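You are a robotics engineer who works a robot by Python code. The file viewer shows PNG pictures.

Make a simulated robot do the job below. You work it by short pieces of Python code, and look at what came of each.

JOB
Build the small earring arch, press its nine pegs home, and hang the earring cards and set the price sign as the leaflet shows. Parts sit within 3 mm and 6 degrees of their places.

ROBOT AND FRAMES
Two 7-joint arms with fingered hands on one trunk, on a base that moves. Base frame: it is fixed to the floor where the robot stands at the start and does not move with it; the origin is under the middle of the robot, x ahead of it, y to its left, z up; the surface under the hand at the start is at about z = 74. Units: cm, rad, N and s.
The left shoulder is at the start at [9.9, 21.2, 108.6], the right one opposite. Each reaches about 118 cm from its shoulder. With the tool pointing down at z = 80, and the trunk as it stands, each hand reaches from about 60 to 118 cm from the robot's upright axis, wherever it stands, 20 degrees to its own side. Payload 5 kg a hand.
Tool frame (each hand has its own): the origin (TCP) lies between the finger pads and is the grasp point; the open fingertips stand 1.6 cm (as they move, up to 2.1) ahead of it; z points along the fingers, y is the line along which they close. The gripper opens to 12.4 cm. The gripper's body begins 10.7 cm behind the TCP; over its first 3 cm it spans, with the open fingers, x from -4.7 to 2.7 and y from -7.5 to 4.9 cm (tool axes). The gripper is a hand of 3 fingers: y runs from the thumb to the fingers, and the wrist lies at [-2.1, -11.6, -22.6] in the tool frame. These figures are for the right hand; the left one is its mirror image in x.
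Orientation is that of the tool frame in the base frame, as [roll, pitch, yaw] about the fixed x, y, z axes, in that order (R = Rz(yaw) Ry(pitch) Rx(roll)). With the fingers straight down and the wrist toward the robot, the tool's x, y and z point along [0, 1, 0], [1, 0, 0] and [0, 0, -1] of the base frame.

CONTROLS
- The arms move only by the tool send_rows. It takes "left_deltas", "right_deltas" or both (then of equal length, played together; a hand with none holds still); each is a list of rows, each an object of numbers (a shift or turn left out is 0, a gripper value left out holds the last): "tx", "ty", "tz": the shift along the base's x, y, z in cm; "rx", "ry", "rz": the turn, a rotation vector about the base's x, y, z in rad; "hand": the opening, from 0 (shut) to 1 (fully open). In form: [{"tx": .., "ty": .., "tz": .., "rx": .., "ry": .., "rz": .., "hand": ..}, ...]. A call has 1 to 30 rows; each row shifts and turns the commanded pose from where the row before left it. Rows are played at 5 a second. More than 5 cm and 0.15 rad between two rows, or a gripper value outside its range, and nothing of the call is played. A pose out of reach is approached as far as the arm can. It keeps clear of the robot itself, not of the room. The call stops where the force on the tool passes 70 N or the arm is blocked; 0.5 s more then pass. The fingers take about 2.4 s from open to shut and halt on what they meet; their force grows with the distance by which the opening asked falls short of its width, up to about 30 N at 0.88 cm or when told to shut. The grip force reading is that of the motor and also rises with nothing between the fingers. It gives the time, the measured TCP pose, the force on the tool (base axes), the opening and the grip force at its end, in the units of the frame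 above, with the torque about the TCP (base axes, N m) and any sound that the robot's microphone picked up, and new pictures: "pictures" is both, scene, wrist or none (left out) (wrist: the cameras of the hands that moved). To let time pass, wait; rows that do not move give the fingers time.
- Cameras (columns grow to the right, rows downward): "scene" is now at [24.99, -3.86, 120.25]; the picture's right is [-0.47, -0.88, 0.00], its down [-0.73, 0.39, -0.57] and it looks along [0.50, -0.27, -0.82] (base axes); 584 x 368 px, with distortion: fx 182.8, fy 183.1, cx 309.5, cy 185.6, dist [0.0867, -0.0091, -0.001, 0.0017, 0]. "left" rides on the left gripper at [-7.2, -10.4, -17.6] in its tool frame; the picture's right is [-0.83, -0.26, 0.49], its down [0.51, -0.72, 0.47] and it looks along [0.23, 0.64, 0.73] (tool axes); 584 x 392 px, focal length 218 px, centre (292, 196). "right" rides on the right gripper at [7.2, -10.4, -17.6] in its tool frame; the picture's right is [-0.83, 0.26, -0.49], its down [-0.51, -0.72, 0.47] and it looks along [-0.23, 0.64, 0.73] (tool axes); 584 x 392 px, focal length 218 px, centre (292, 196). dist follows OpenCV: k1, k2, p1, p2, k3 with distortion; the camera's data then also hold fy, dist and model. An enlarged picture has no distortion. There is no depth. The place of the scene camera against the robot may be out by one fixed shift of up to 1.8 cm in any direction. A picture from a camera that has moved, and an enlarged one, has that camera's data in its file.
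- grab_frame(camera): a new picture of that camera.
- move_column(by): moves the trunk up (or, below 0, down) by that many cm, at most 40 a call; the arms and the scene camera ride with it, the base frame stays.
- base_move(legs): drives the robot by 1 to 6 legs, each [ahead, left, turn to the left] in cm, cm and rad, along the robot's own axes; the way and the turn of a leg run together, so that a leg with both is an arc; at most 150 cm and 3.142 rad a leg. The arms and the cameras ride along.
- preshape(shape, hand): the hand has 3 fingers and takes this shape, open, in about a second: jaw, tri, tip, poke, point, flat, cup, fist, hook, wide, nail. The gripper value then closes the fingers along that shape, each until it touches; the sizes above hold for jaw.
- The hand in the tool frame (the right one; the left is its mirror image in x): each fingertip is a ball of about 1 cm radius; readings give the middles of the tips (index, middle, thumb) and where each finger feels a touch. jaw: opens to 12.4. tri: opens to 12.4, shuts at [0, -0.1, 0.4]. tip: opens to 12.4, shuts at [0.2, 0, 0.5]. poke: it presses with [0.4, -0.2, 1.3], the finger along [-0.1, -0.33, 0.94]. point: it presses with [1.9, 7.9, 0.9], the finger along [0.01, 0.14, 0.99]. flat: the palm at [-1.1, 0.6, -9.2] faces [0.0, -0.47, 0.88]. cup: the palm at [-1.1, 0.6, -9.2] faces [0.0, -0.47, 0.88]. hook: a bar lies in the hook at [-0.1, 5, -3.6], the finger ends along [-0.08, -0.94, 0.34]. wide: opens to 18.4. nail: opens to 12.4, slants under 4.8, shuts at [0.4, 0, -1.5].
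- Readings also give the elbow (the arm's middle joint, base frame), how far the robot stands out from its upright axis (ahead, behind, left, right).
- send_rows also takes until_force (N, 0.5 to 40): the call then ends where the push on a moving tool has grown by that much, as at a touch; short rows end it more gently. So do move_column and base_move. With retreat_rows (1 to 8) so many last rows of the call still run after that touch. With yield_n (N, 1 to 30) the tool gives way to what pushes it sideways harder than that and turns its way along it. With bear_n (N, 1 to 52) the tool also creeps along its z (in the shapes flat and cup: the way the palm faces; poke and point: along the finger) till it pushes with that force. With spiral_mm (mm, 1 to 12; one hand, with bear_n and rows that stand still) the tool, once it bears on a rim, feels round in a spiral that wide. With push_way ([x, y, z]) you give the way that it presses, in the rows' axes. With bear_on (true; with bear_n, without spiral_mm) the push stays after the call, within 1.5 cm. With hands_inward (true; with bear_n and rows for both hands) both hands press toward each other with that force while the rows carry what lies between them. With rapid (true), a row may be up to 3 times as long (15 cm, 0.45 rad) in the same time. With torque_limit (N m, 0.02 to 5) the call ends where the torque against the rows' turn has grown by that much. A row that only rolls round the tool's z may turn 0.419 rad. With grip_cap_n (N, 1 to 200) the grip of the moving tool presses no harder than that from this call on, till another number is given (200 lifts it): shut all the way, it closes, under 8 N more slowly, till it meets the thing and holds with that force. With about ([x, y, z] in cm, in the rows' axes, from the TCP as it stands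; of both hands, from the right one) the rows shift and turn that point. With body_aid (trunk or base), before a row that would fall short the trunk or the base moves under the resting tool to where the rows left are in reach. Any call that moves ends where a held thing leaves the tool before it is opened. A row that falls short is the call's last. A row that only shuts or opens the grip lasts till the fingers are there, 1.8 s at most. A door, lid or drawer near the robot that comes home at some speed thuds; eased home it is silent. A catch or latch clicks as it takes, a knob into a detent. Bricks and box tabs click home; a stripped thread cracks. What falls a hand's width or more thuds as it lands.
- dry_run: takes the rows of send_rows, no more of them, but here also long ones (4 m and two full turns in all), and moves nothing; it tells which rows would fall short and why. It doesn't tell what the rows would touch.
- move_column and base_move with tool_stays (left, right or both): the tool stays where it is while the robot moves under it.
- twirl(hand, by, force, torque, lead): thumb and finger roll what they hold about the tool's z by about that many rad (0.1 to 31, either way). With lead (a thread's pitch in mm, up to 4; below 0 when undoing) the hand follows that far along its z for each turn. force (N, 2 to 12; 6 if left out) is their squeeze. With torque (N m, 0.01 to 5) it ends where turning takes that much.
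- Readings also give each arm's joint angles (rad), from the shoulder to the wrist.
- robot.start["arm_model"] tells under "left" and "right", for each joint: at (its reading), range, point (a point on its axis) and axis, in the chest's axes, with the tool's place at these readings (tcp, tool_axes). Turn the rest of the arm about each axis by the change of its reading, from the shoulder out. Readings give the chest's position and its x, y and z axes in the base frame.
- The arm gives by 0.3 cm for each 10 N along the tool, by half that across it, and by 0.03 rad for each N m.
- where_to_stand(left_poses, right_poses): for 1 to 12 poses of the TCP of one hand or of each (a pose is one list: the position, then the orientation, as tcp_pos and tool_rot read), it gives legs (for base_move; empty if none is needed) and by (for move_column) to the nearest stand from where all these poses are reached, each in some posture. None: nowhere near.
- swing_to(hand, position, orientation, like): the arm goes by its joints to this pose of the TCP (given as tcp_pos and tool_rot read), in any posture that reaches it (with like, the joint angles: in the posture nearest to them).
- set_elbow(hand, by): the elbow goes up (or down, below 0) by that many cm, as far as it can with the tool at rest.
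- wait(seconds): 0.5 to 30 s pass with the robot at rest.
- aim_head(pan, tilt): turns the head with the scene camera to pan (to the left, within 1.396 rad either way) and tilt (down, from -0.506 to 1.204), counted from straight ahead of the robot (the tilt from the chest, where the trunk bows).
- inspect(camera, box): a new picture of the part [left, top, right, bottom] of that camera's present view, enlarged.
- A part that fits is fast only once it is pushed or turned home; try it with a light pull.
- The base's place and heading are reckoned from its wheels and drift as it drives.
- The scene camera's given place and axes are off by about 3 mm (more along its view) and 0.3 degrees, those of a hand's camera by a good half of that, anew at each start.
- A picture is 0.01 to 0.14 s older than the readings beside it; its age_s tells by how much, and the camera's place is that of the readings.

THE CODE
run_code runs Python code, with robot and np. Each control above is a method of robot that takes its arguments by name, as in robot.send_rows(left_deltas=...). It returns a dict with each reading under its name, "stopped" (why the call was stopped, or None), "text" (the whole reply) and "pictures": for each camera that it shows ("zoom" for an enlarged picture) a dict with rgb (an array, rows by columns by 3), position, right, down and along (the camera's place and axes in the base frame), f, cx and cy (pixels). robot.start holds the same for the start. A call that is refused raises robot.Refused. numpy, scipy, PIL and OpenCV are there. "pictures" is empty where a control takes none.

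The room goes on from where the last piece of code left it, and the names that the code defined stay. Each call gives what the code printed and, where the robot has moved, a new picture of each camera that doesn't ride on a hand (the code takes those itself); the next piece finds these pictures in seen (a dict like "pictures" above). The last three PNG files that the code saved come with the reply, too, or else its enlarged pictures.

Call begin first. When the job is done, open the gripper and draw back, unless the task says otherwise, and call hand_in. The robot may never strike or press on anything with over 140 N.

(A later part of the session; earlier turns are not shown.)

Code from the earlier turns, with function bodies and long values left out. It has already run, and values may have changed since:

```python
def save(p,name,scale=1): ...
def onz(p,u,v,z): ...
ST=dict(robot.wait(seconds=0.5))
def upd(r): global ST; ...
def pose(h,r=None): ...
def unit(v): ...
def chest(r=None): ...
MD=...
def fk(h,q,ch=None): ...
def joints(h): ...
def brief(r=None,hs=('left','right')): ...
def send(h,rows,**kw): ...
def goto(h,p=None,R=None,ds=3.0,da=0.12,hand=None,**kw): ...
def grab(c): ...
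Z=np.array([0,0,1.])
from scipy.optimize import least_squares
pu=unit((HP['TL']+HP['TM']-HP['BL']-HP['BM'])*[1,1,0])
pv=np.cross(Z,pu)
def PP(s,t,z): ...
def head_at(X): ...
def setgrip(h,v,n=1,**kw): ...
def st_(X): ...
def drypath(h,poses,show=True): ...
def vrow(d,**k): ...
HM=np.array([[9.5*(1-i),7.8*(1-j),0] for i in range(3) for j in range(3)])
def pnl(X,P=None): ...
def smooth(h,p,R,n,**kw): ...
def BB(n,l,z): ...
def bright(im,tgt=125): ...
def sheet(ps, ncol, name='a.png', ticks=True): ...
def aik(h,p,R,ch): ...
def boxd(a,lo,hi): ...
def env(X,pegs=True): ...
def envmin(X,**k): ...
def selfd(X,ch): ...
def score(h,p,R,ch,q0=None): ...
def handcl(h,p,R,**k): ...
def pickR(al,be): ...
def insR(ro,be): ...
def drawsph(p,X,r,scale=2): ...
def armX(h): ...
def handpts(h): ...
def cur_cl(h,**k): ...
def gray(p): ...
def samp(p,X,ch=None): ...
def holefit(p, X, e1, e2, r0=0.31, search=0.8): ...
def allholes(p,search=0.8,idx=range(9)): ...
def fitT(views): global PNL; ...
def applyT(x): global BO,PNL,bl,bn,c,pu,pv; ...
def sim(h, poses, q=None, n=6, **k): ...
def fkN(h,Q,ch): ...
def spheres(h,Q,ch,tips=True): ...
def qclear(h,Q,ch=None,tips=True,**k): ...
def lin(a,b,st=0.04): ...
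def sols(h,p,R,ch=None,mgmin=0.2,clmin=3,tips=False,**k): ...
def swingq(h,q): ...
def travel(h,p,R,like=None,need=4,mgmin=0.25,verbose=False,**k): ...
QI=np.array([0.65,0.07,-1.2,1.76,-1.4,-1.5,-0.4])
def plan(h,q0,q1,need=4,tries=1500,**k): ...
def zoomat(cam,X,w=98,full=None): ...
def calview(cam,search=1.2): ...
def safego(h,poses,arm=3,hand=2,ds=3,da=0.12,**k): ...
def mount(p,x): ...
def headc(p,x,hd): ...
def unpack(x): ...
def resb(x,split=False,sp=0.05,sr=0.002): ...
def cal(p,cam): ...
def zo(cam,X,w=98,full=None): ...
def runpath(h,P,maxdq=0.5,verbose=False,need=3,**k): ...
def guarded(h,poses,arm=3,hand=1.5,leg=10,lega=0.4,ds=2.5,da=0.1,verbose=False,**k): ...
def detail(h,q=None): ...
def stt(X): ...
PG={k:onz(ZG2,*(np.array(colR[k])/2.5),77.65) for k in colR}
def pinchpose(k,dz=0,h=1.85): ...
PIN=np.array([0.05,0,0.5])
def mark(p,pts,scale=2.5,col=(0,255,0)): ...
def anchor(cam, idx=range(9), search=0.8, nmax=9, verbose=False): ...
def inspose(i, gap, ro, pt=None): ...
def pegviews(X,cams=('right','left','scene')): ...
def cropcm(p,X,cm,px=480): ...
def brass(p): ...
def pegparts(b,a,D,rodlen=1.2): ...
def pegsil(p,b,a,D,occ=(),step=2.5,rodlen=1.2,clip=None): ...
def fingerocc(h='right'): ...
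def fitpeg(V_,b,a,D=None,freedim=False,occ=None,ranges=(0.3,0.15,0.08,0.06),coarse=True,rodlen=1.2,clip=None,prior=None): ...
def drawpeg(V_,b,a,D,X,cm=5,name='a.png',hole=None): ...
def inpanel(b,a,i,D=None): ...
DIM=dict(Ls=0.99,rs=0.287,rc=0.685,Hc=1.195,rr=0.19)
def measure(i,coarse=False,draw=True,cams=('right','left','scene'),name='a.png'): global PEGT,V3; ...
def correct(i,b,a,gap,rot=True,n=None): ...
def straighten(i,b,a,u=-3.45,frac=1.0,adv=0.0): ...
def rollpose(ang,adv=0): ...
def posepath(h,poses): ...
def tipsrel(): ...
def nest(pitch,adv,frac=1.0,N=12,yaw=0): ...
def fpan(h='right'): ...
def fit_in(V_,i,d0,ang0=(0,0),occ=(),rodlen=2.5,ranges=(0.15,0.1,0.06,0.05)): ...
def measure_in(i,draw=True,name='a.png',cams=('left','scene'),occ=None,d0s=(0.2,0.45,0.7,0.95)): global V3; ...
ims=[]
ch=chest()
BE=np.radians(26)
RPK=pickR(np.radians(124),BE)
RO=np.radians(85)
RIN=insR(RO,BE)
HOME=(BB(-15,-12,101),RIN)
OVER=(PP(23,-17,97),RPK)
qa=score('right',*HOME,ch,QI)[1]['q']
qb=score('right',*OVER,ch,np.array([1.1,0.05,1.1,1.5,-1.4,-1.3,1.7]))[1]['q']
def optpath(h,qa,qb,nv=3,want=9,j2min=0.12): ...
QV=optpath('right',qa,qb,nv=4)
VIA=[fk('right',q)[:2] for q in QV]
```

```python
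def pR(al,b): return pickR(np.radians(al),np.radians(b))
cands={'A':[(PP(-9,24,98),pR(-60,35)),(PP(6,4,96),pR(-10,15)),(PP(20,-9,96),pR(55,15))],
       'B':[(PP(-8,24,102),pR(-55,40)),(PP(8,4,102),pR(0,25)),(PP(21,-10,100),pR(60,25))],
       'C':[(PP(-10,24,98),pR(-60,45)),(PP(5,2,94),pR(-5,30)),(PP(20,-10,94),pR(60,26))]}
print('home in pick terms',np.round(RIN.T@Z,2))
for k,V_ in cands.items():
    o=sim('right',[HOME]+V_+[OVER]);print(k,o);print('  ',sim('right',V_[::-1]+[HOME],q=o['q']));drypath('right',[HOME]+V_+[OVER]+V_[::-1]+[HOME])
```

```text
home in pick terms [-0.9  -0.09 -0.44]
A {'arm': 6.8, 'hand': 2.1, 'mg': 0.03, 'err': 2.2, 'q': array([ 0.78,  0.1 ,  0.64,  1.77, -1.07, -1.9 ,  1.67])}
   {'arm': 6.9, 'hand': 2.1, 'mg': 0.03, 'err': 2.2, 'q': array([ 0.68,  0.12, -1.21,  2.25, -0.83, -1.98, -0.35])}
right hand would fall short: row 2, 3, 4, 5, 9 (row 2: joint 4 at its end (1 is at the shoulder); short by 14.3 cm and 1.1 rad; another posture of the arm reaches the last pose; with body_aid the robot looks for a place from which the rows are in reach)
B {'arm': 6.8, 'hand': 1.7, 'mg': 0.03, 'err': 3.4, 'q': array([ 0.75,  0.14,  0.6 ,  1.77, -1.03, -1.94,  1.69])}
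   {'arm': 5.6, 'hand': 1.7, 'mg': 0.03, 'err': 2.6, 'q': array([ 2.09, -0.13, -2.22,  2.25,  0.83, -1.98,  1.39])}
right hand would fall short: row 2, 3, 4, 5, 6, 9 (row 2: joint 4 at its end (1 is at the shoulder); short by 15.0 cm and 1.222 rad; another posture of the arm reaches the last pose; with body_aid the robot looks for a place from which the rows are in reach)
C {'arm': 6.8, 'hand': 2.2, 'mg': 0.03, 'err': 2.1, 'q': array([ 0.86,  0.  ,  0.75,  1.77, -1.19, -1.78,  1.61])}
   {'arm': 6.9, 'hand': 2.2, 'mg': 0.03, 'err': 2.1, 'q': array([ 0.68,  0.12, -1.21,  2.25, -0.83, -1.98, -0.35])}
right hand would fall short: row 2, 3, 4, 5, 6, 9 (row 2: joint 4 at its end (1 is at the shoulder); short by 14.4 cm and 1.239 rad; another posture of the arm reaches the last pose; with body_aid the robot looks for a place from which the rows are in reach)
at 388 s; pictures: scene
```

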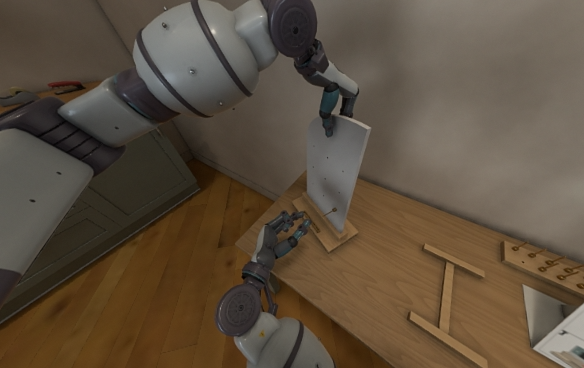

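```python
QV=np.array([[0.15,0.12,-1.0,2.25,-1.3,-1.55,-0.3],[0.05,0.3,-0.72,2.25,-1.5,-1.6,0.15],[0.28,0.35,-0.22,2.15,-1.42,-1.6,0.6],[0.72,0.15,0.48,2.0,-1.33,-1.6,1.15]])
VIA=[fk('right',q)[:2] for q in QV];print(np.array([st_(v[0]) for v in VIA]),qclear('right',QV))
o=sim('right',VIA+[OVER]);print(o);print(sim('right',VIA[::-1]+[HOME],q=o['q']));drypath('right',VIA+[OVER]+VIA[::-1]+[HOME])
```

```text
[[-18.26  35.75  93.93]
 [ -8.7   18.57  93.04]
 [ 12.25   3.57 104.68]
 [ 21.31 -19.08 114.59]] [ 5.36 10.98  8.32  9.4 ]
{'arm': 7.3, 'hand': 4.3, 'mg': 0.15, 'err': 0.0, 'q': array([ 0.81,  0.06,  0.68,  1.77, -1.12, -1.85,  1.64])}
{'arm': 7.3, 'hand': 4.8, 'mg': 0.16, 'err': 0.0, 'q': array([ 0.15, -0.2 , -0.87,  2.25, -1.15, -1.42, -0.71])}
every row is in reach
at 388 s; pictures: scene
```

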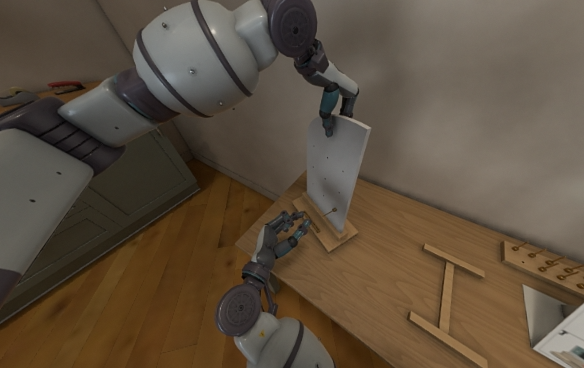

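```python
guarded('right',VIA+[OVER],verbose=True,leg=14,lega=0.5,arm=4,hand=3)
PIN=np.array([0.06,0,0.47])
def colpose(k,dz): return PG[k]*[1,1,0]+Z*(77.85+dz)-RPK@PIN,RPK
guarded('right',[colpose(6,6.5)],verbose=True);brief(hs=['right']);print(ST['right_opening'],ST['right_fingertips'])
head_at(PP(25,-22,82))
z=zo('right',PG[6]+Z*2,w=130);p,R=pose('right')
save(mark(z,[PG[k] for k in PG]+[PG[k]+Z*4.75 for k in PG]),'a.png')
```

```text
[ 0.15  0.02 -0.99  2.13 -1.43 -1.39 -0.55] (16.1, 11.0) pred 16.2
   [ 0.1   0.08 -0.96  2.25 -1.33 -1.49 -0.32] (16.9, 9.0) pred 17.1
   [ 0.06  0.2  -0.85  2.27 -1.44 -1.52 -0.08] (15.2, 8.3) pred 15.1
   [ 0.04  0.28 -0.71  2.25 -1.51 -1.59  0.14] (11.7, 11.0) pred 11.7
   [ 0.1   0.34 -0.56  2.26 -1.49 -1.61  0.3 ] (10.5, 13.7) pred 10.5
   [ 0.18  0.36 -0.4   2.22 -1.45 -1.62  0.45] (9.5, 10.9) pred 9.5
   [ 0.29  0.39 -0.24  2.15 -1.4  -1.64  0.6 ] (8.4, 13.8) pred 8.4
   [ 0.36  0.36 -0.05  2.13 -1.36 -1.7   0.84] (8.6, 19.8) pred 8.4
   [ 0.49  0.28  0.19  2.08 -1.32 -1.71  1.01] (8.8, 16.8) pred 8.7
   [ 0.68  0.24  0.41  2.   -1.26 -1.7   1.18] (9.2, 12.7) pred 8.5
   [ 0.75  0.14  0.53  1.88 -1.24 -1.8   1.41] (9.7, 9.3) pred 9.2
   [ 0.81  0.05  0.69  1.78 -1.12 -1.84  1.63] (10.8, 4.1) pred 10.0
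   [ 0.76  0.06  0.75  1.7  -1.07 -1.75  1.71] (9.7, 1.8) pred 9.6
   [ 0.72  0.07  0.79  1.6  -1.01 -1.66  1.79] (9.0, 4.8) pred 9.0
R p [ 68.88 -54.88  84.78] rot [3.141, -0.452, -0.752] F [-0.4, -0.3, -0.3] M [0.0, 0.0, 0.01] op 2.44 gf 0.1
  t 406.4 stopped None | left_touch: [[-1.04, 0.26, 0.5], [1.52, 0.36, 0.57], [-0.07, -0.88, 0.43]]
2.44 [[0.26, 2.15, 0.56], [-1.27, -0.38, -5.65], [0.03, -2.27, 0.3]]
at 408 s; pictures: scene, a.png
```

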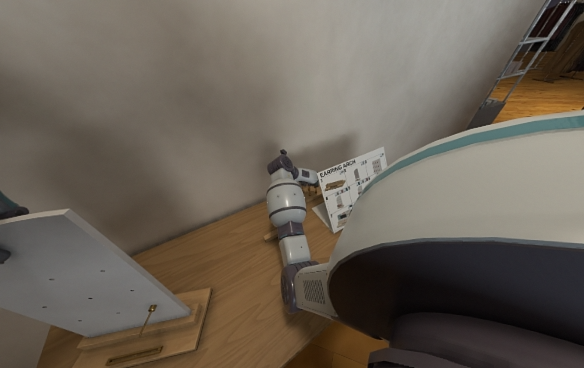

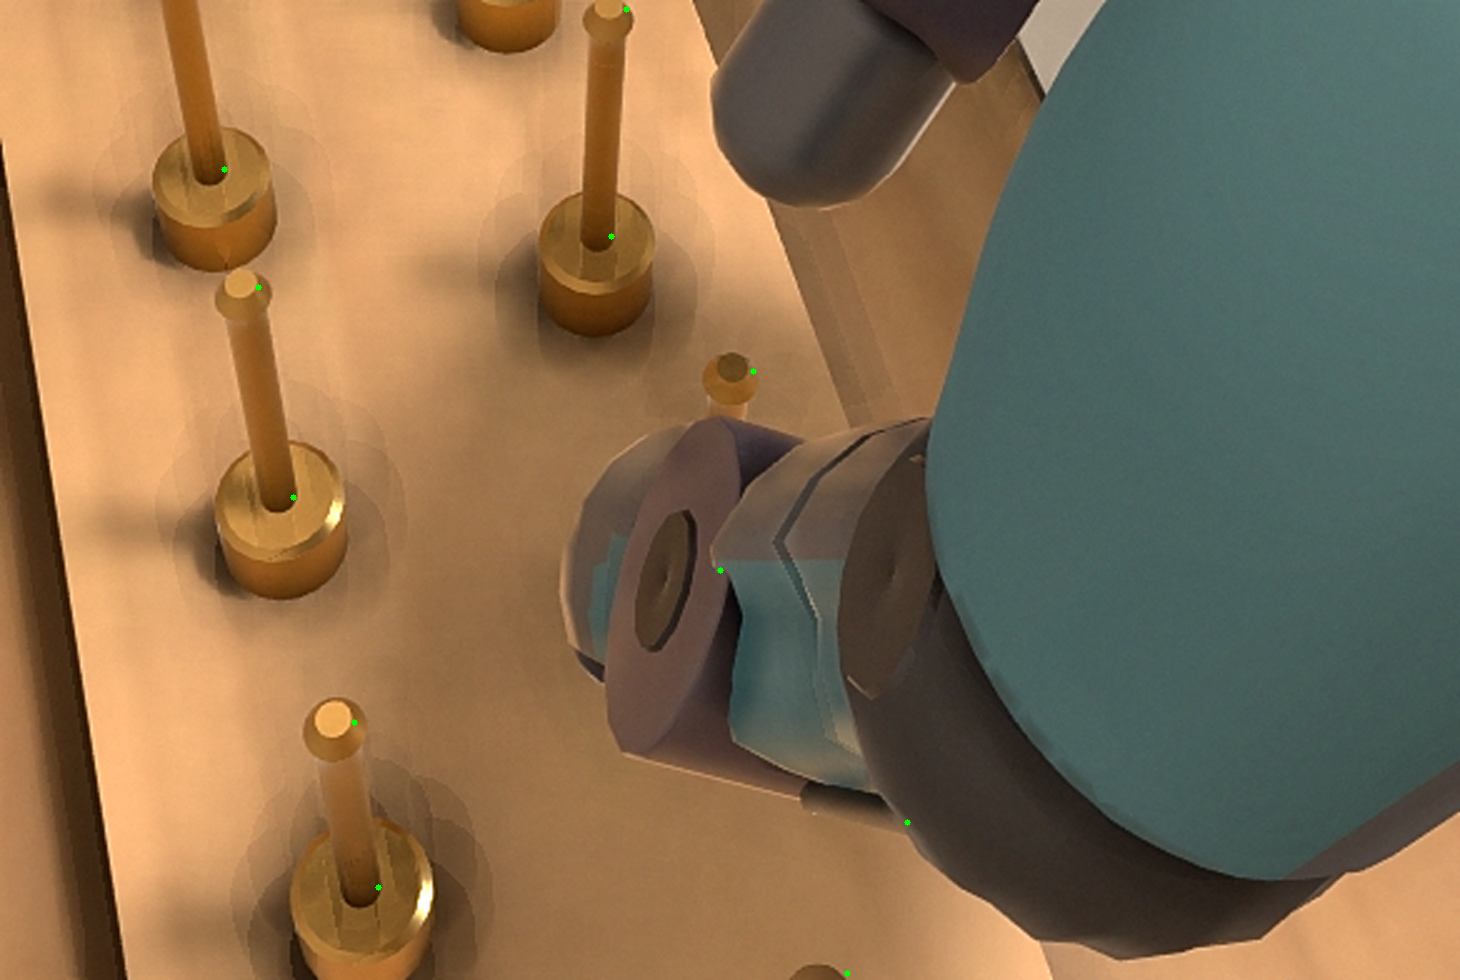

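```python
ob={2:(209,173),7:(597,239),1:(278,498),0:(360,890)};ot={1:(241,283),0:(333,718),6:(732,367),7:(609,8)}
d=[onz(z,u/2.5,v/2.5,77.7)-PG[k] for k,(u,v) in ob.items()]+[onz(z,u/2.5,v/2.5,82.45)-PG[k]-Z*4.75 for k,(u,v) in ot.items()]
print(np.array([[x@pu,x@pv] for x in d]));dm=np.mean(d,0)
for k in PG: PG[k]=PG[k]+dm*[0.8,0.8,0]
goto('right',*colpose(6,0.6),ds=0.6,until_force=3);brief(hs=['right'])
p,R=pose('right');z=zo('right',p+R@PIN,w=98)
save(mark(z,[p+R@PIN,PG[6],PG[6]+Z*4.75]+list(np.array(ST['right_fingertips'])[[0,2]]@R.T+p)),'a.png')
```

```text
[[ 0.15 -4.19]
 [ 0.18 -0.01]
 [ 0.15 -4.18]
 [ 0.14 -4.21]
 [ 0.14 -4.24]
 [ 0.13 -4.27]
 [ 0.17 -0.1 ]
 [ 0.17 -0.06]]
R p [ 68.6  -57.5   78.82] rot [-3.141, -0.451, -0.762] F [0.0, -0.7, 0.5] M [-0.04, 0.03, 0.03] op 2.44 gf 0.0
  t 411.1 stopped None | left_touch: [[-0.78, 0.34, 0.48], [1.48, 0.22, 0.56], [0.04, -0.87, 0.44]]
at 411 s; pictures: scene, a.png
```

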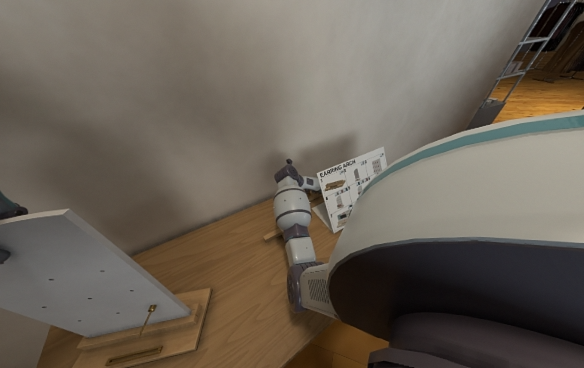

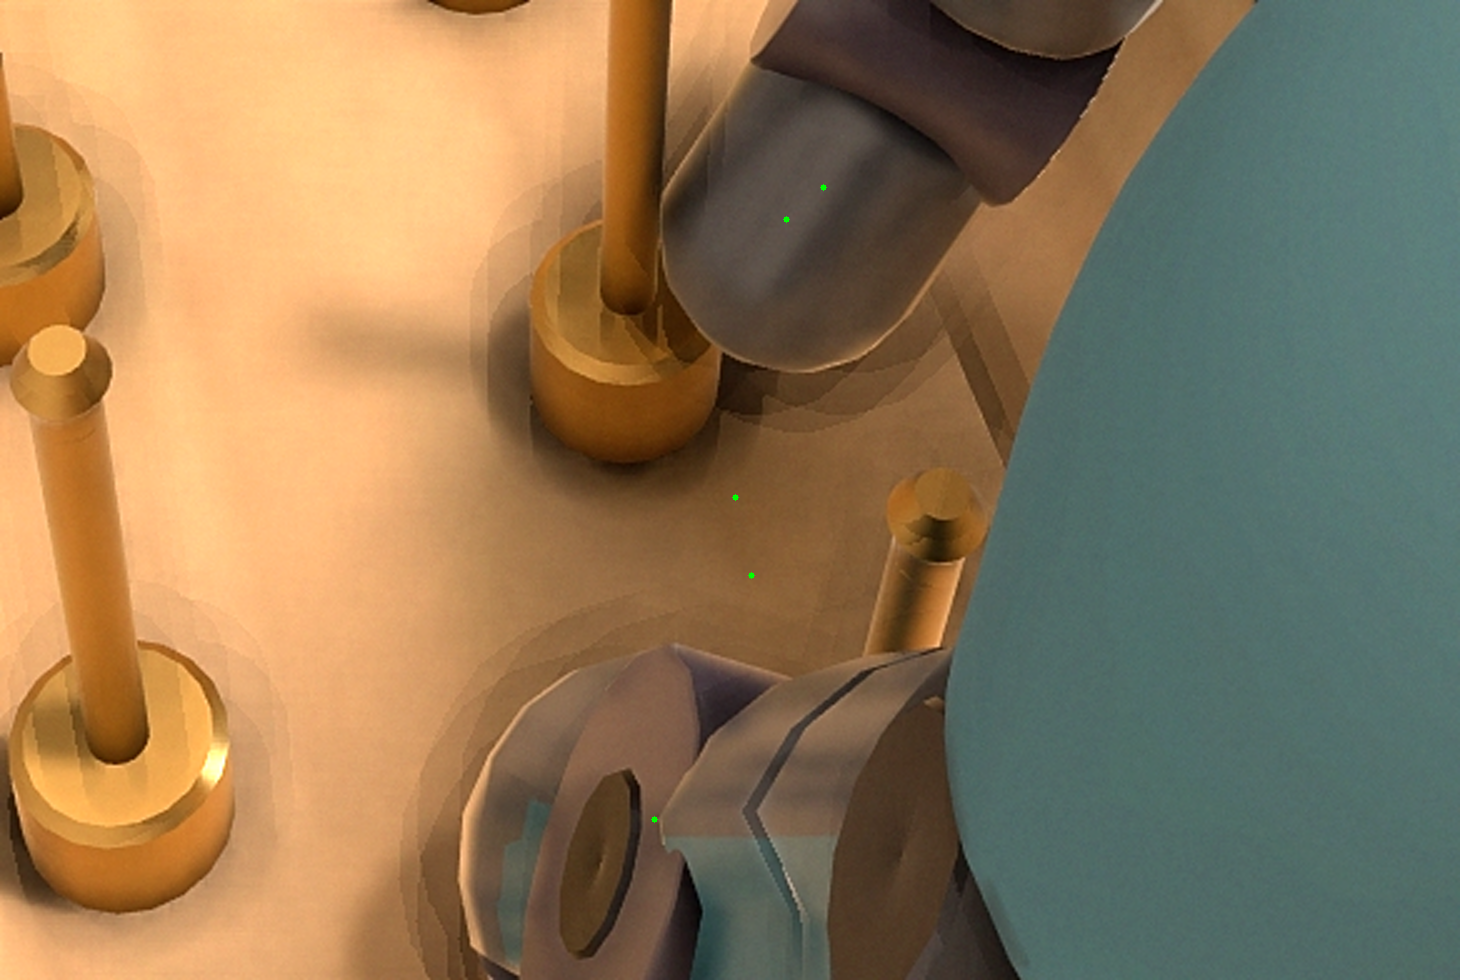

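```python
for k in PG: PG[k]=PG[k]-dm*[0.8,0.8,0]+pu*0.13-pv*0.04
goto('right',np.array([68.88,-54.88,84.78]),RPK,ds=0.6,until_force=3);brief(hs=['right'])
goto('right',*colpose(6,6.5));z=zo('right',PG[6]+Z*2-pv*2,w=170)
save(mark(z,[PG[k] for k in PG]+[PG[k]+Z*4.75 for k in PG]),'a.png')
```

```text
R p [ 68.93 -54.79  84.79] rot [-3.141, -0.453, -0.762] F [0.3, 0.5, -0.4] M [-0.04, 0.06, 0.0] op 2.44 gf 0.0
  t 414.2 stopped None | left_touch: [[-0.8, 0.31, 0.51], [1.5, 0.28, 0.49], [-0.06, -0.89, 0.45]]
at 415 s; pictures: scene, a.png
```

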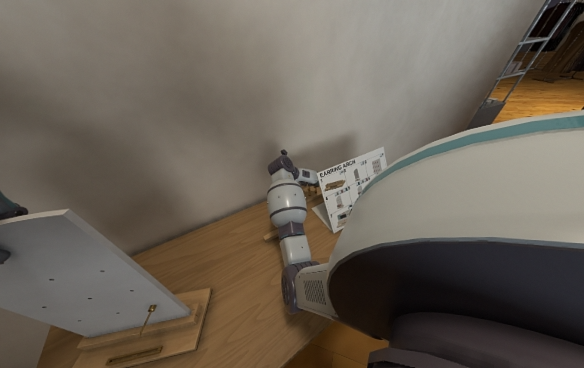

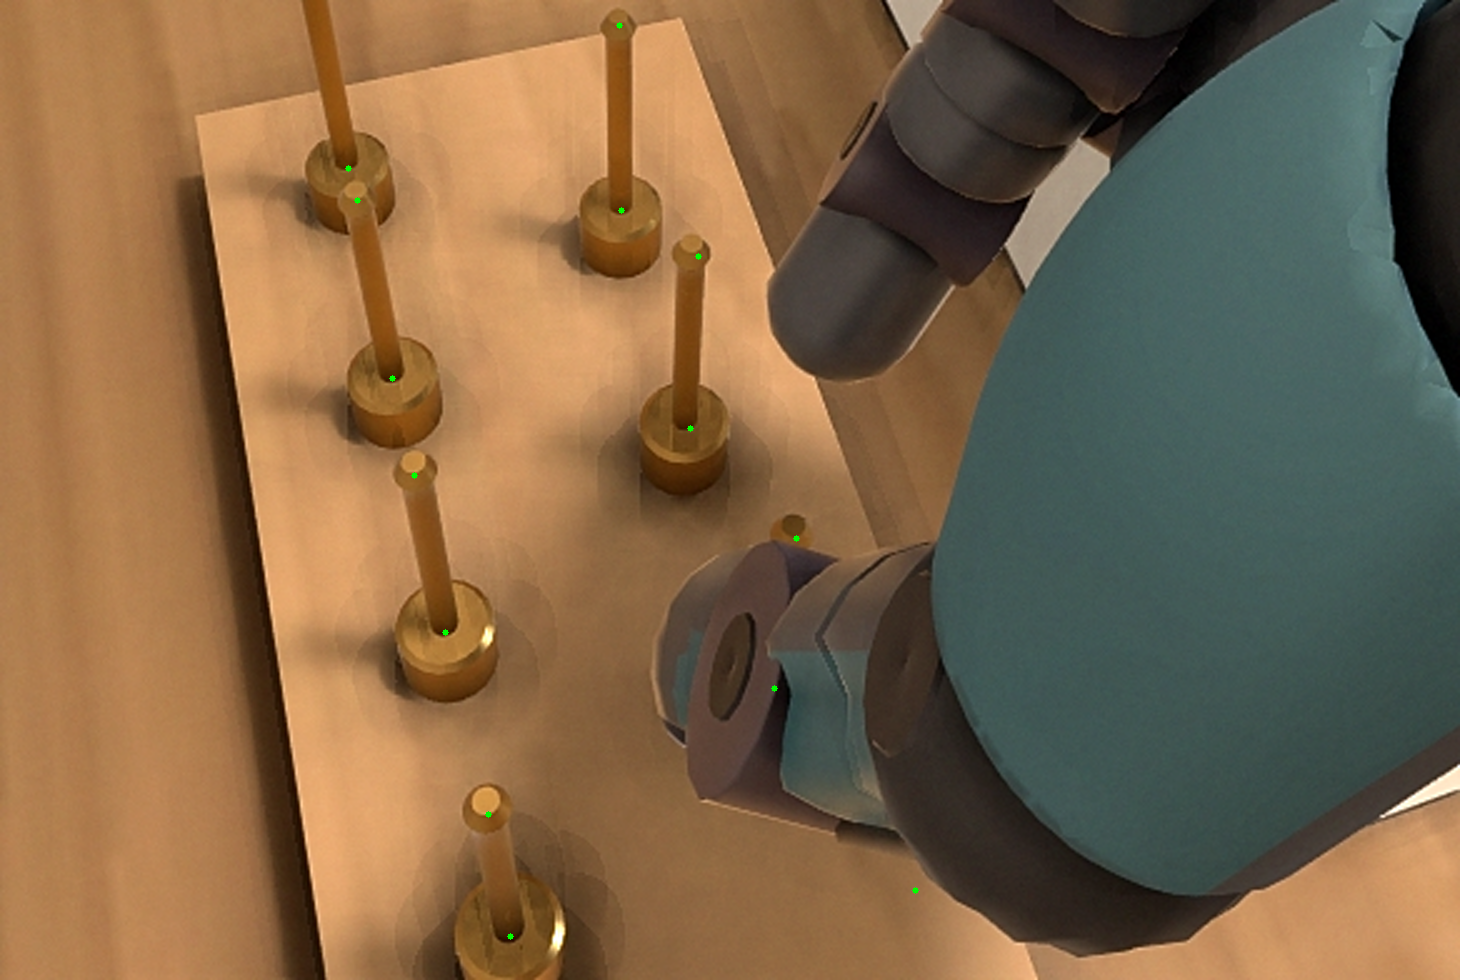

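```python
for k in PG: PG[k]=PG[k]+pu*0.04-pv*0.07
goto('right',*colpose(6,0.5),ds=0.6,until_force=3);brief(hs=['right'])
if not ST['stopped']:
    send('right',[{'tz':-0.1}]*10,until_force=2);brief(hs=['right'])
p,R=pose('right');print('pinch z',(p+R@PIN)[2]);z=zo('right',p+R@PIN,w=98)
save(mark(z,[p+R@PIN,PG[6],PG[6]+Z*4.75]+list(np.array(ST['right_fingertips'])[[0,2]]@R.T+p)),'a.png')
```

```text
R p [ 69.1  -55.23  78.8 ] rot [-3.14, -0.451, -0.754] F [-1.0, -0.3, -0.4] M [0.0, 0.02, 0.0] op 2.44 gf 0.1
  t 417.6 stopped None | left_touch: [[-0.85, 0.23, 0.58], [1.57, 0.2, 0.46], [0.05, -0.84, 0.44]]
STOP: stopped in row 10 (right hand): the force on the tool changed by as much as was asked; the commanded pose now lies on the row's line, as far along as the tool got
R p [ 69.16 -55.38  77.89] rot [-3.138, -0.451, -0.754] F [0.2, -0.3, 0.3] M [0.02, 0.02, -0.03] op 2.45 gf 0.0
  t 420.2 stopped stopped in row 10 (right hand): the force on the tool changed by as much as was asked; the commanded pose now lies on the row's line, as far along as the tool got | left_touch: [[-0.67, 0.33, 0.52], [1.57, 0.29, 0.51], [-0.03, -0.82, 0.43]] | right_touch: [-, -, [-0.69, -2.55, 1.45]] | stopped in row 10 (right hand): the force on the tool changed by as much as was asked; the commanded pose now lies on the row's line, as far along as the tool got
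pinch z 77.49314918297792
at 420 s; pictures: scene, a.png
```

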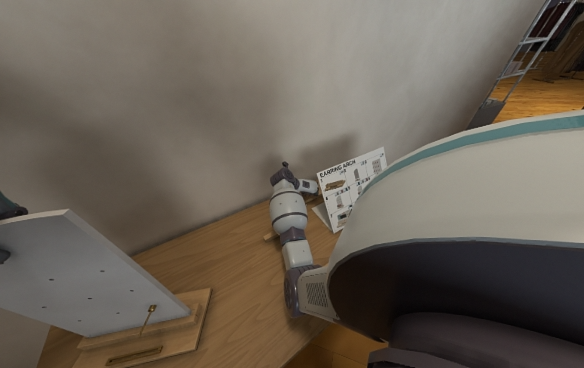

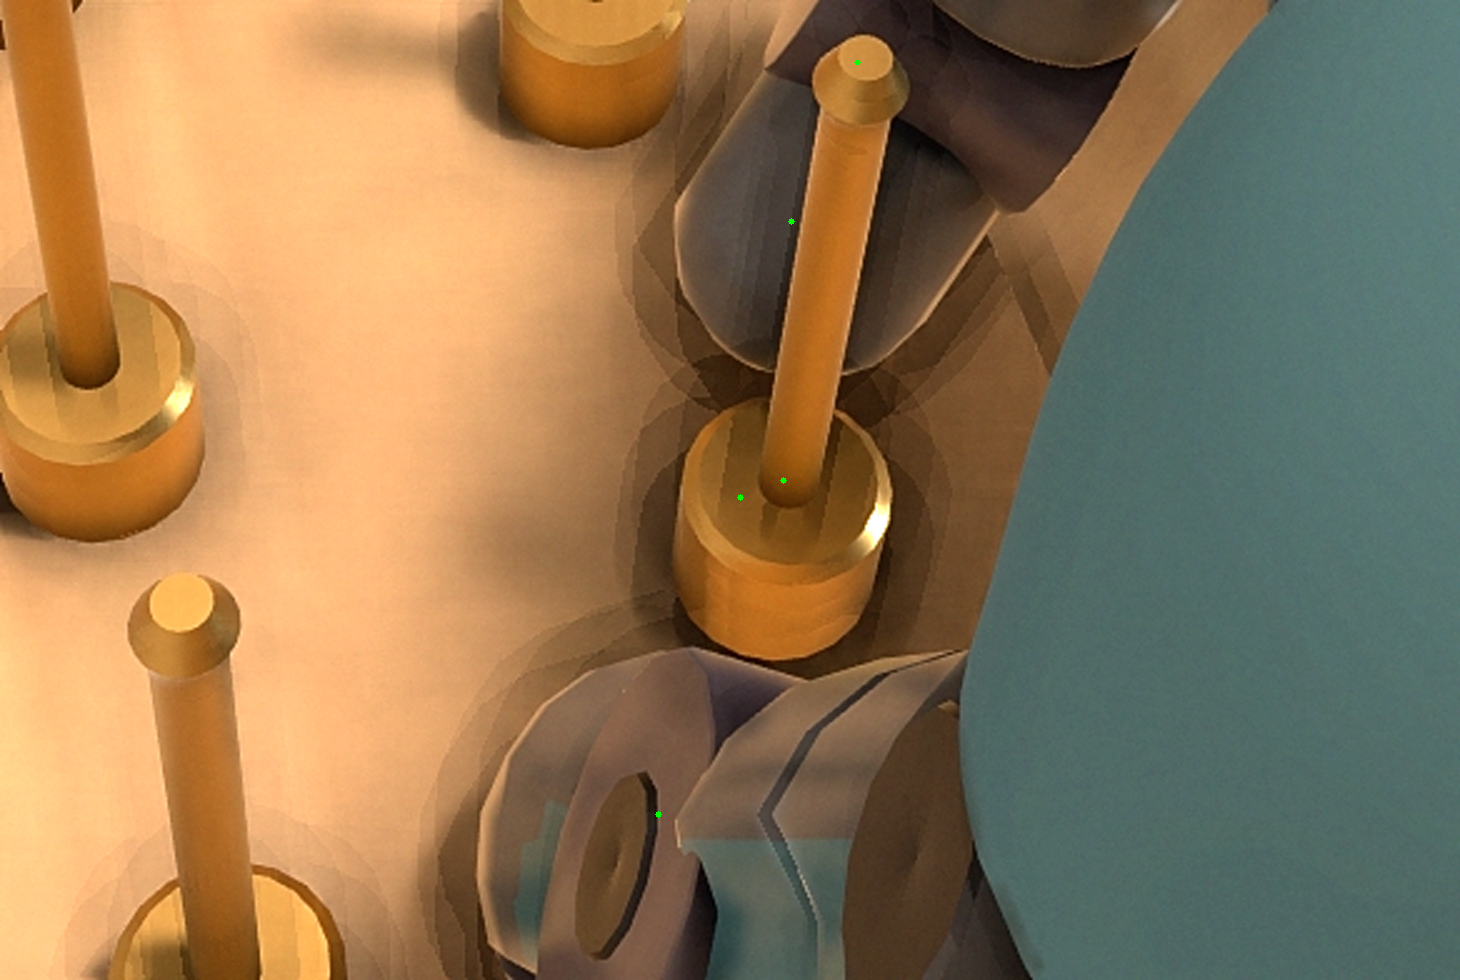

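```python
import inspect as _insp, time
p,R=pose('right');ex=unit(R[:,0]*[1,1,0])
r=send('right',[vrow(-ex*0.08+Z*0.07)]*2+[{}])
brief(hs=('right',))
z1=zo('right',PG[6],w=140)
r=send('right',[{'hand':0.14},{},{'hand':0.10},{},{'hand':0.0},{},{}],grip_cap_n=12)
brief(hs=('right',));print(ST['right_fingertips'])
z2=zo('right',PG[6],w=140)
p,R=pose('right')
save(np.hstack([mark(z1,[PG[6]],1.3),mark(z2,[PG[6],p+R@PIN],1.3)]),'a.png')
```

```text
R p [ 68.95 -54.97  78.09] rot [-3.14, -0.451, -0.753] F [-0.3, 0.3, 0.0] M [0.0, 0.03, -0.02] op 2.45 gf 0.1
  t 420.9 stopped None | left_touch: [[-0.7, 0.32, 0.54], [1.58, 0.34, 0.49], [0.02, -0.9, 0.4]]
R p [ 68.93 -55.06  78.21] rot [3.14, -0.456, -0.753] F [0.0, -1.5, 3.6] M [-0.02, -0.03, 0.0] op 1.21 gf 11.8
  t 423.1 stopped None | left_mean force: [0.08, 0.11, 0.05] | left_touch: [[-0.77, 0.31, 0.5], [1.56, 0.23, 0.48], [-0.06, -0.83, 0.42]] | right_mean force: [-0.95, -1.03, 1.14] | right_touch: [[0.1, 0.7, 0.7], -, [0.13, -0.39, 0.48]]
[[0.42, 1.33, 0.36], [-1.31, -0.23, -7.09], [0.02, -1.08, 0.13]]
at 423 s; pictures: scene, a.png
```

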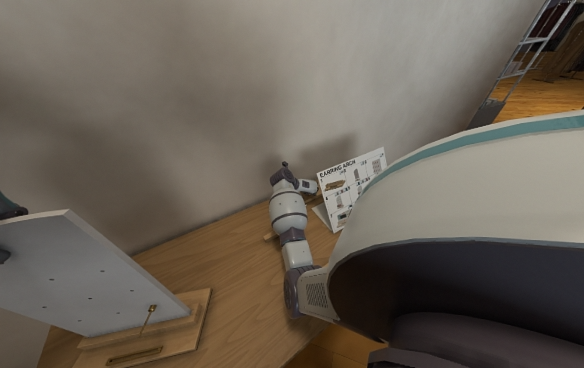

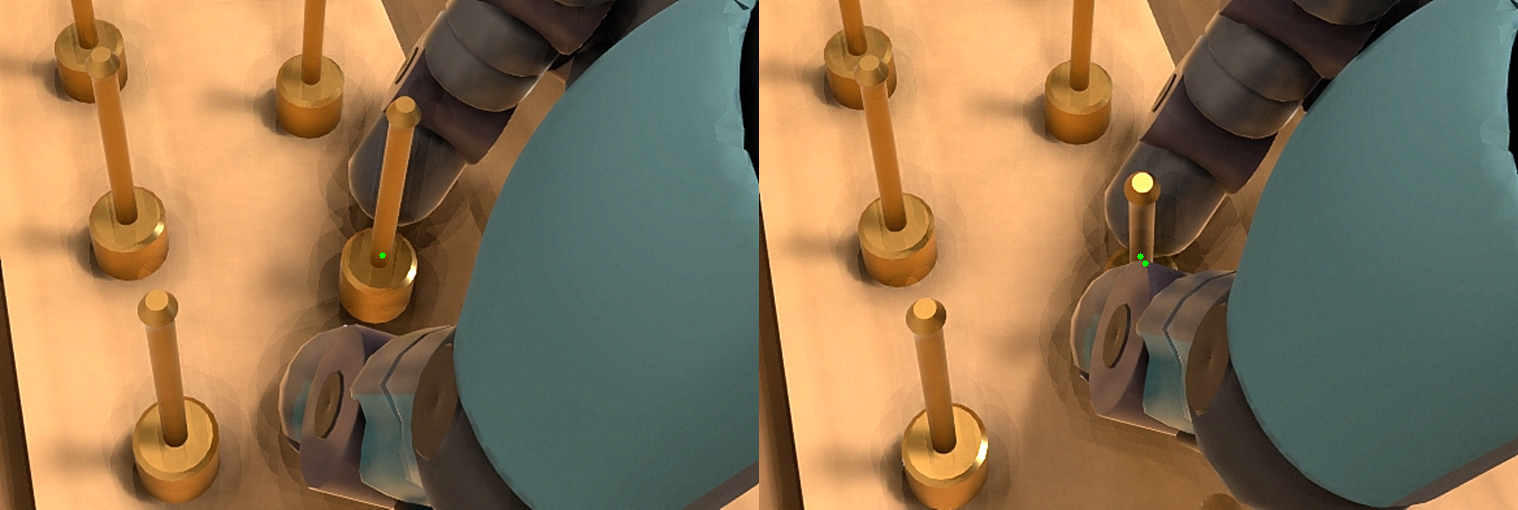

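```python
for k in range(3):
    r=send('right',[vrow(Z*0.2)]*3+[{}]);print(ST['right_wrist_force'],ST['right_opening'],ST['right_grip_force'],ST.get('right_touch'),r['stopped'])
p,R=pose('right')
z2=zo('right',p+R@PIN,w=140)
r=send('right',[vrow(Z*0.8)]*7+[{}]);brief(hs=('right',))
p,R=pose('right')
z3=zo('right',p+R@PIN,w=140)
save(np.hstack([mark(z2,[PG[6]],1.3),mark(z3,[p+R@PIN],1.3)]),'a.png')
```

```text
[-0.5, 0.1, -0.8] 0.75 4.9 [[0.19, 0.43, 0.64], None, [0.32, -0.24, 0.21]] None
[0.6, 0.2, -0.4] 0.63 5.8 [[0.19, 0.31, 0.6], None, [0.26, -0.03, 0.35]] None
[-0.3, 1.0, 1.0] 0.63 4.9 [[0.33, 0.28, 0.49], None, [0.34, -0.03, 0.39]] None
R p [ 69.02 -55.09  85.41] rot [3.141, -0.451, -0.752] F [-1.0, -0.8, 0.3] M [0.03, 0.03, 0.0] op 0.63 gf 5.6
  t 428.1 stopped None | left_touch: [[-0.78, 0.34, 0.54], [1.68, 0.22, 0.54], [0.0, -0.87, 0.39]] | right_touch: [[0.36, 0.24, 0.53], -, [0.22, -0.11, 0.37]]
at 428 s; pictures: scene, a.png
```

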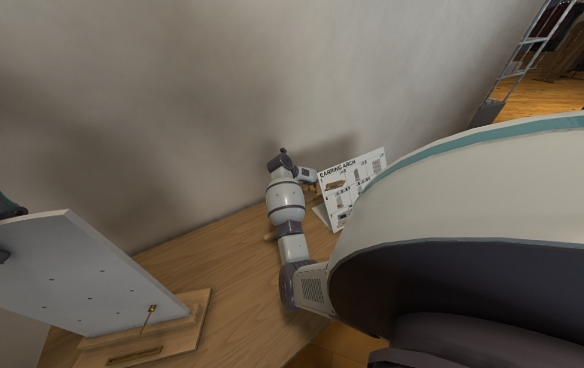

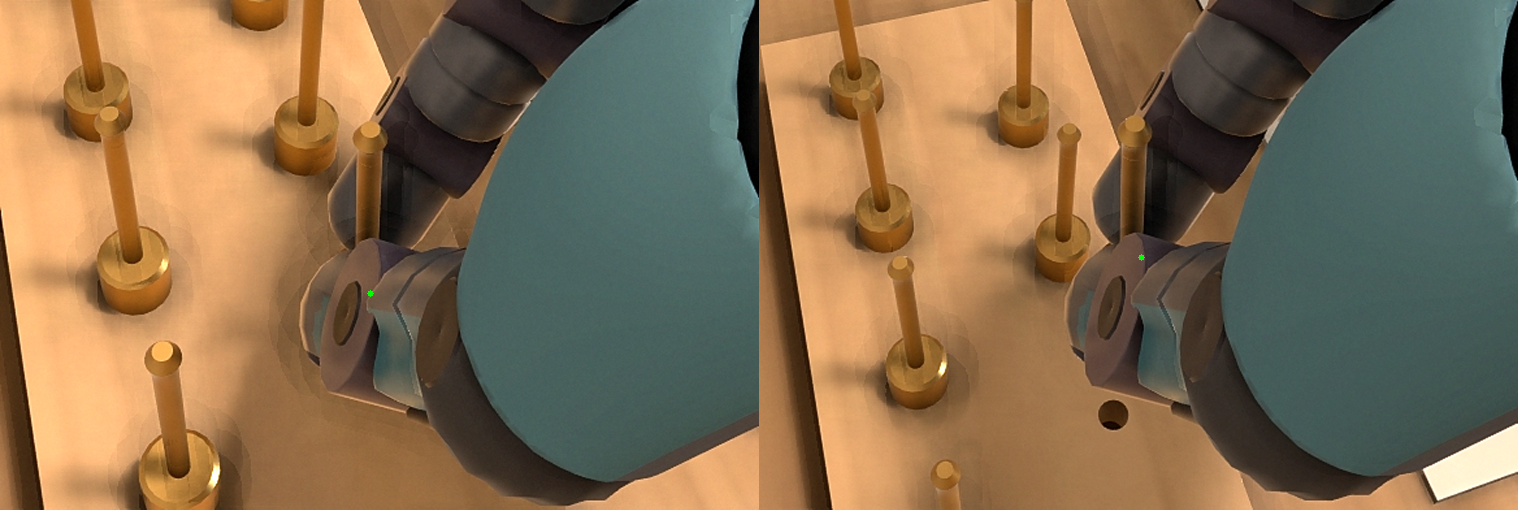

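```python
print(OVER[0],[np.round(v[0],1) for v in VIA],HOME[0])
p,R=pose('right')
print(sim('right',[OVER]+VIA[::-1]+[HOME]))
guarded('right',[OVER]+VIA[::-1]+[HOME],leg=14,lega=0.5,arm=3,hand=1.5)
brief(hs=('right',))
a_=np.array([-np.sin(np.radians(26)),0,np.cos(np.radians(26))])
PEGT=dict(a=a_,b=np.array([0.28,0.05,0.45])+a_*1.9)
p,R=pose('right')
vs=[zo(cm,p+R@PEGT['b']) for cm in ('right','left','scene')]
drawpeg(dict(enumerate(vs)),p+R@PEGT['b'],R@PEGT['a'],DIM,p+R@PEGT['b']-R@PEGT['a'],9)
```

```text
[ 68.83 -49.8   97.  ] [array([36.7,  8.9, 93.9]), array([43.3, -9.6, 93. ]), array([ 61.6, -27.8, 104.7]), array([ 66.8, -51.6, 114.6])] [ 39.61  17.59 101.  ]
{'arm': 7.1, 'hand': 1.8, 'mg': 0.17, 'err': 0.0, 'q': array([ 0.11, -0.23, -0.85,  2.26, -1.16, -1.37, -0.73])}
R p [ 39.53  17.44 101.03] rot [-2.948, 1.106, 2.728] F [0.6, -0.7, 0.9] M [-0.03, 0.0, -0.03] op 0.01 gf 6.0
  t 444.9 stopped None | left_touch: [[-1.04, 0.33, 0.51], [1.6, 0.25, 0.54], [-0.06, -1.0, 0.42]] | right_touch: [[0.71, 0.15, 0.6], -, [0.62, -0.27, 0.62]]
at 445 s; pictures: scene, a.png
```

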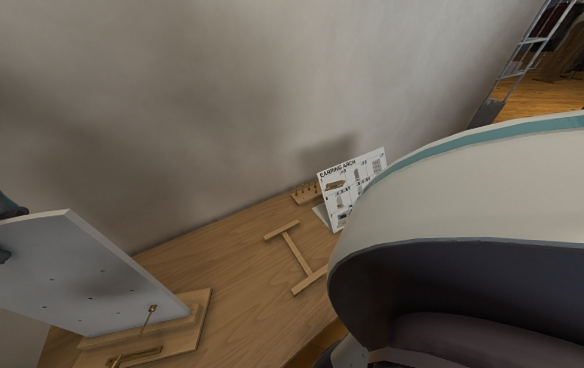

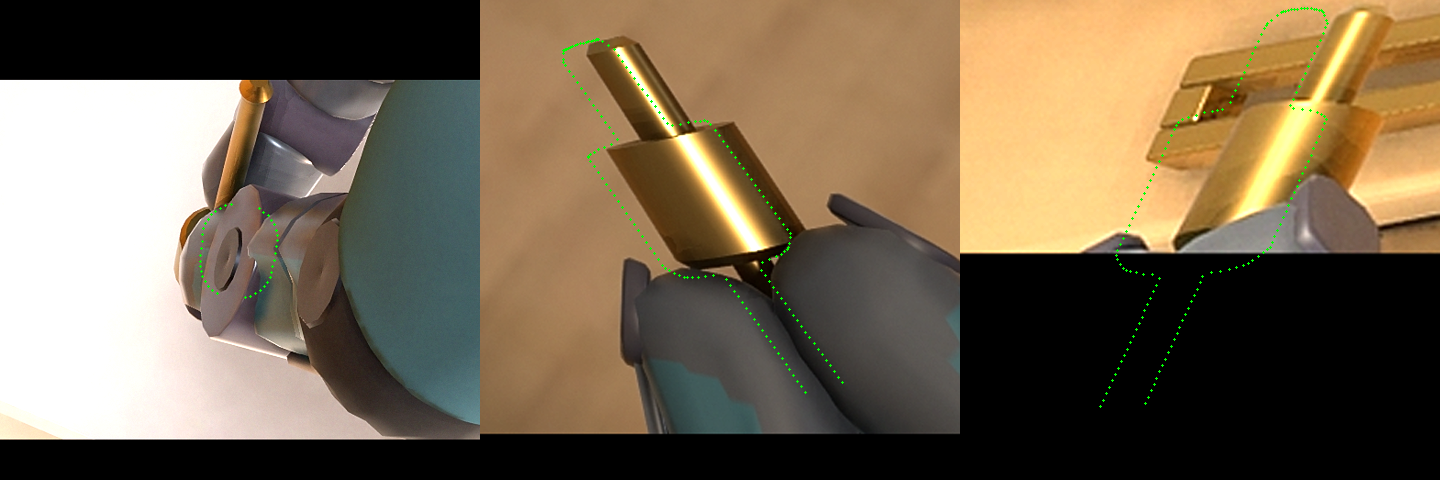

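```python
print(RO,BE)
PEGT=dict(a=a_,b=np.array([0.0,-0.2,0.45])+a_*1.9)
tg=inspose(6,4.0,RO)
print(sim('right',[tg],pegs=False))
r=smooth('right',tg[0],tg[1],16);brief(hs=('right',))
b,a,tip,ang,e=measure(6,coarse=True,cams=('left','scene'))
```

```text
1.4835298641951802 0.4537856055185257
{'arm': 8.7, 'hand': 7.8, 'mg': 0.28, 'err': 0.0, 'q': array([ 0.6 , -0.12, -0.8 ,  1.7 , -0.83, -1.38, -0.35])}
STOP: stopped in row 1 (right hand): the held thing left the tool; the commanded pose is now the measured one
R p [ 39.41  17.55 100.98] rot [-2.954, 1.104, 2.722] F [-0.3, 0.6, 0.2] M [-0.02, -0.01, 0.03] op 0.01 gf 7.5
  t 445.5 stopped stopped in row 1 (right hand): the held thing left the tool; the commanded pose is now the measured one | left_touch: [[-0.94, 0.21, 0.5], [1.62, 0.27, 0.48], [-0.14, -0.91, 0.4]] | heard: thud | stopped in row 1 (right hand): the held thing left the tool; the commanded pose is now the measured one
  tip up 10.577 left -19.536 gap 11.407 tilt [5.1 4.7] res 0.027 n [27, 19] in tool [-1.37  0.32  2.2 ] [-0.51  0.08  0.86]
at 446 s; pictures: scene, a.png
```

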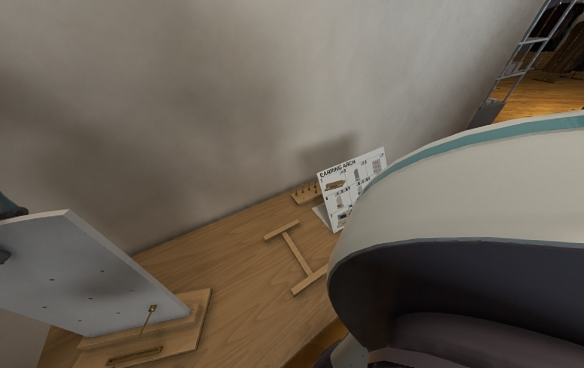

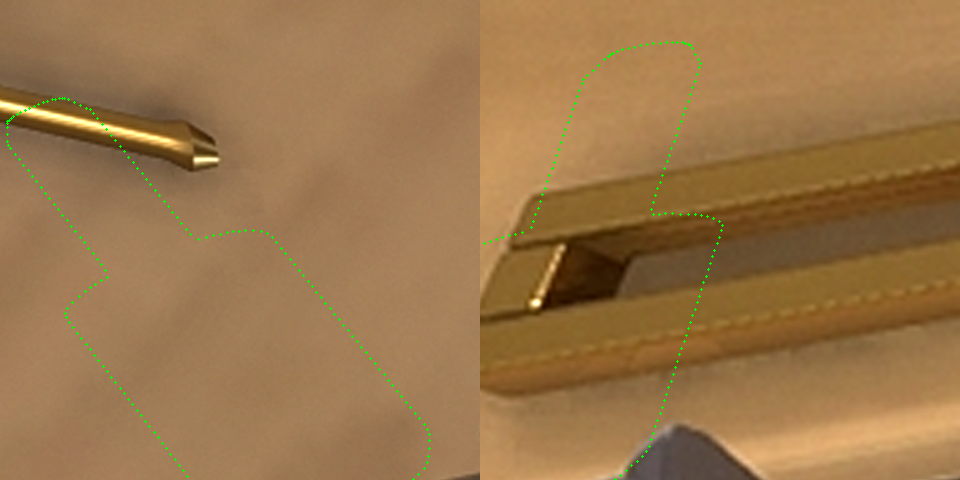

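```python
r=upd(robot.wait(seconds=1.0))
pl=cal(grab('left'),'left');pr=cal(grab('right'),'right')
save(np.hstack([bright(pl['rgb']),bright(pr['rgb'])]),'a.png',1.4)
```

```text
at 447 s; pictures: scene, a.png
```

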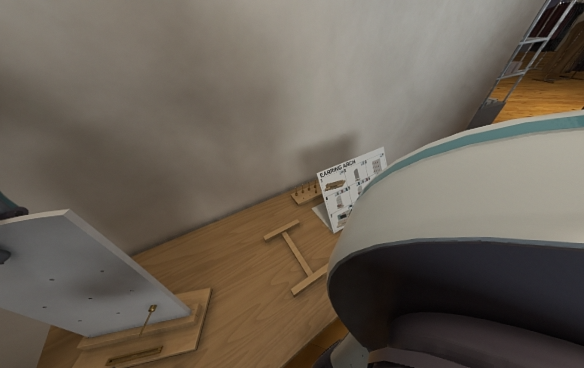

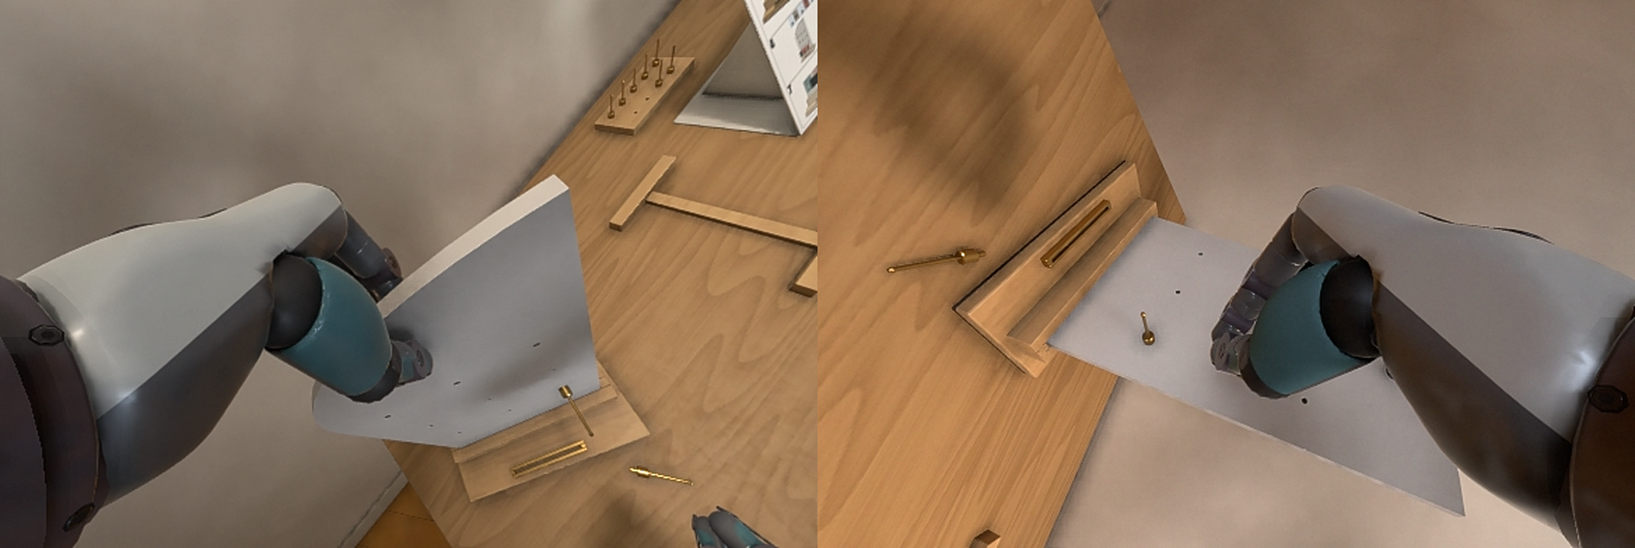

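```python
r=upd(robot.preshape(shape='nail',hand='right'))
ims=[]
for v in (0.38,0.2,0.11,0.0):
    setgrip('right',v,2);p,R=pose('right')
    print(v,ST['right_opening'],ST['right_fingertips'],ST['right_grip_force'])
    z=zo('left',p+R@[0,0,-2],w=120)
    F=np.array(ST['right_fingertips'])
    ims.append(mark(z,[p+R@F[0],p+R@F[2],p],1.3))
save(np.vstack([np.hstack(ims[:2]),np.hstack(ims[2:])]),'a.png')
print(R.T@unit(p-z['position']))
```

```text
0.38 4.81 [[0.3, 3.39, -1.46], [-1.32, -0.44, -5.73], [0.27, -3.42, -1.65]] 0.1
0.2 2.5 [[0.52, 2.17, -1.57], [-1.32, -0.44, -5.73], [0.29, -2.26, -1.79]] 0.1
0.11 1.5 [[0.47, 1.69, -1.47], [-1.32, -0.44, -5.73], [0.31, -1.79, -1.68]] 0.0
0.0 0.0 [[0.73, 0.61, -1.55], [-1.12, -0.34, -6.36], [0.29, -0.77, -1.69]] 12.2
[ 0.96 -0.03  0.29]
at 455 s; pictures: scene, a.png
```

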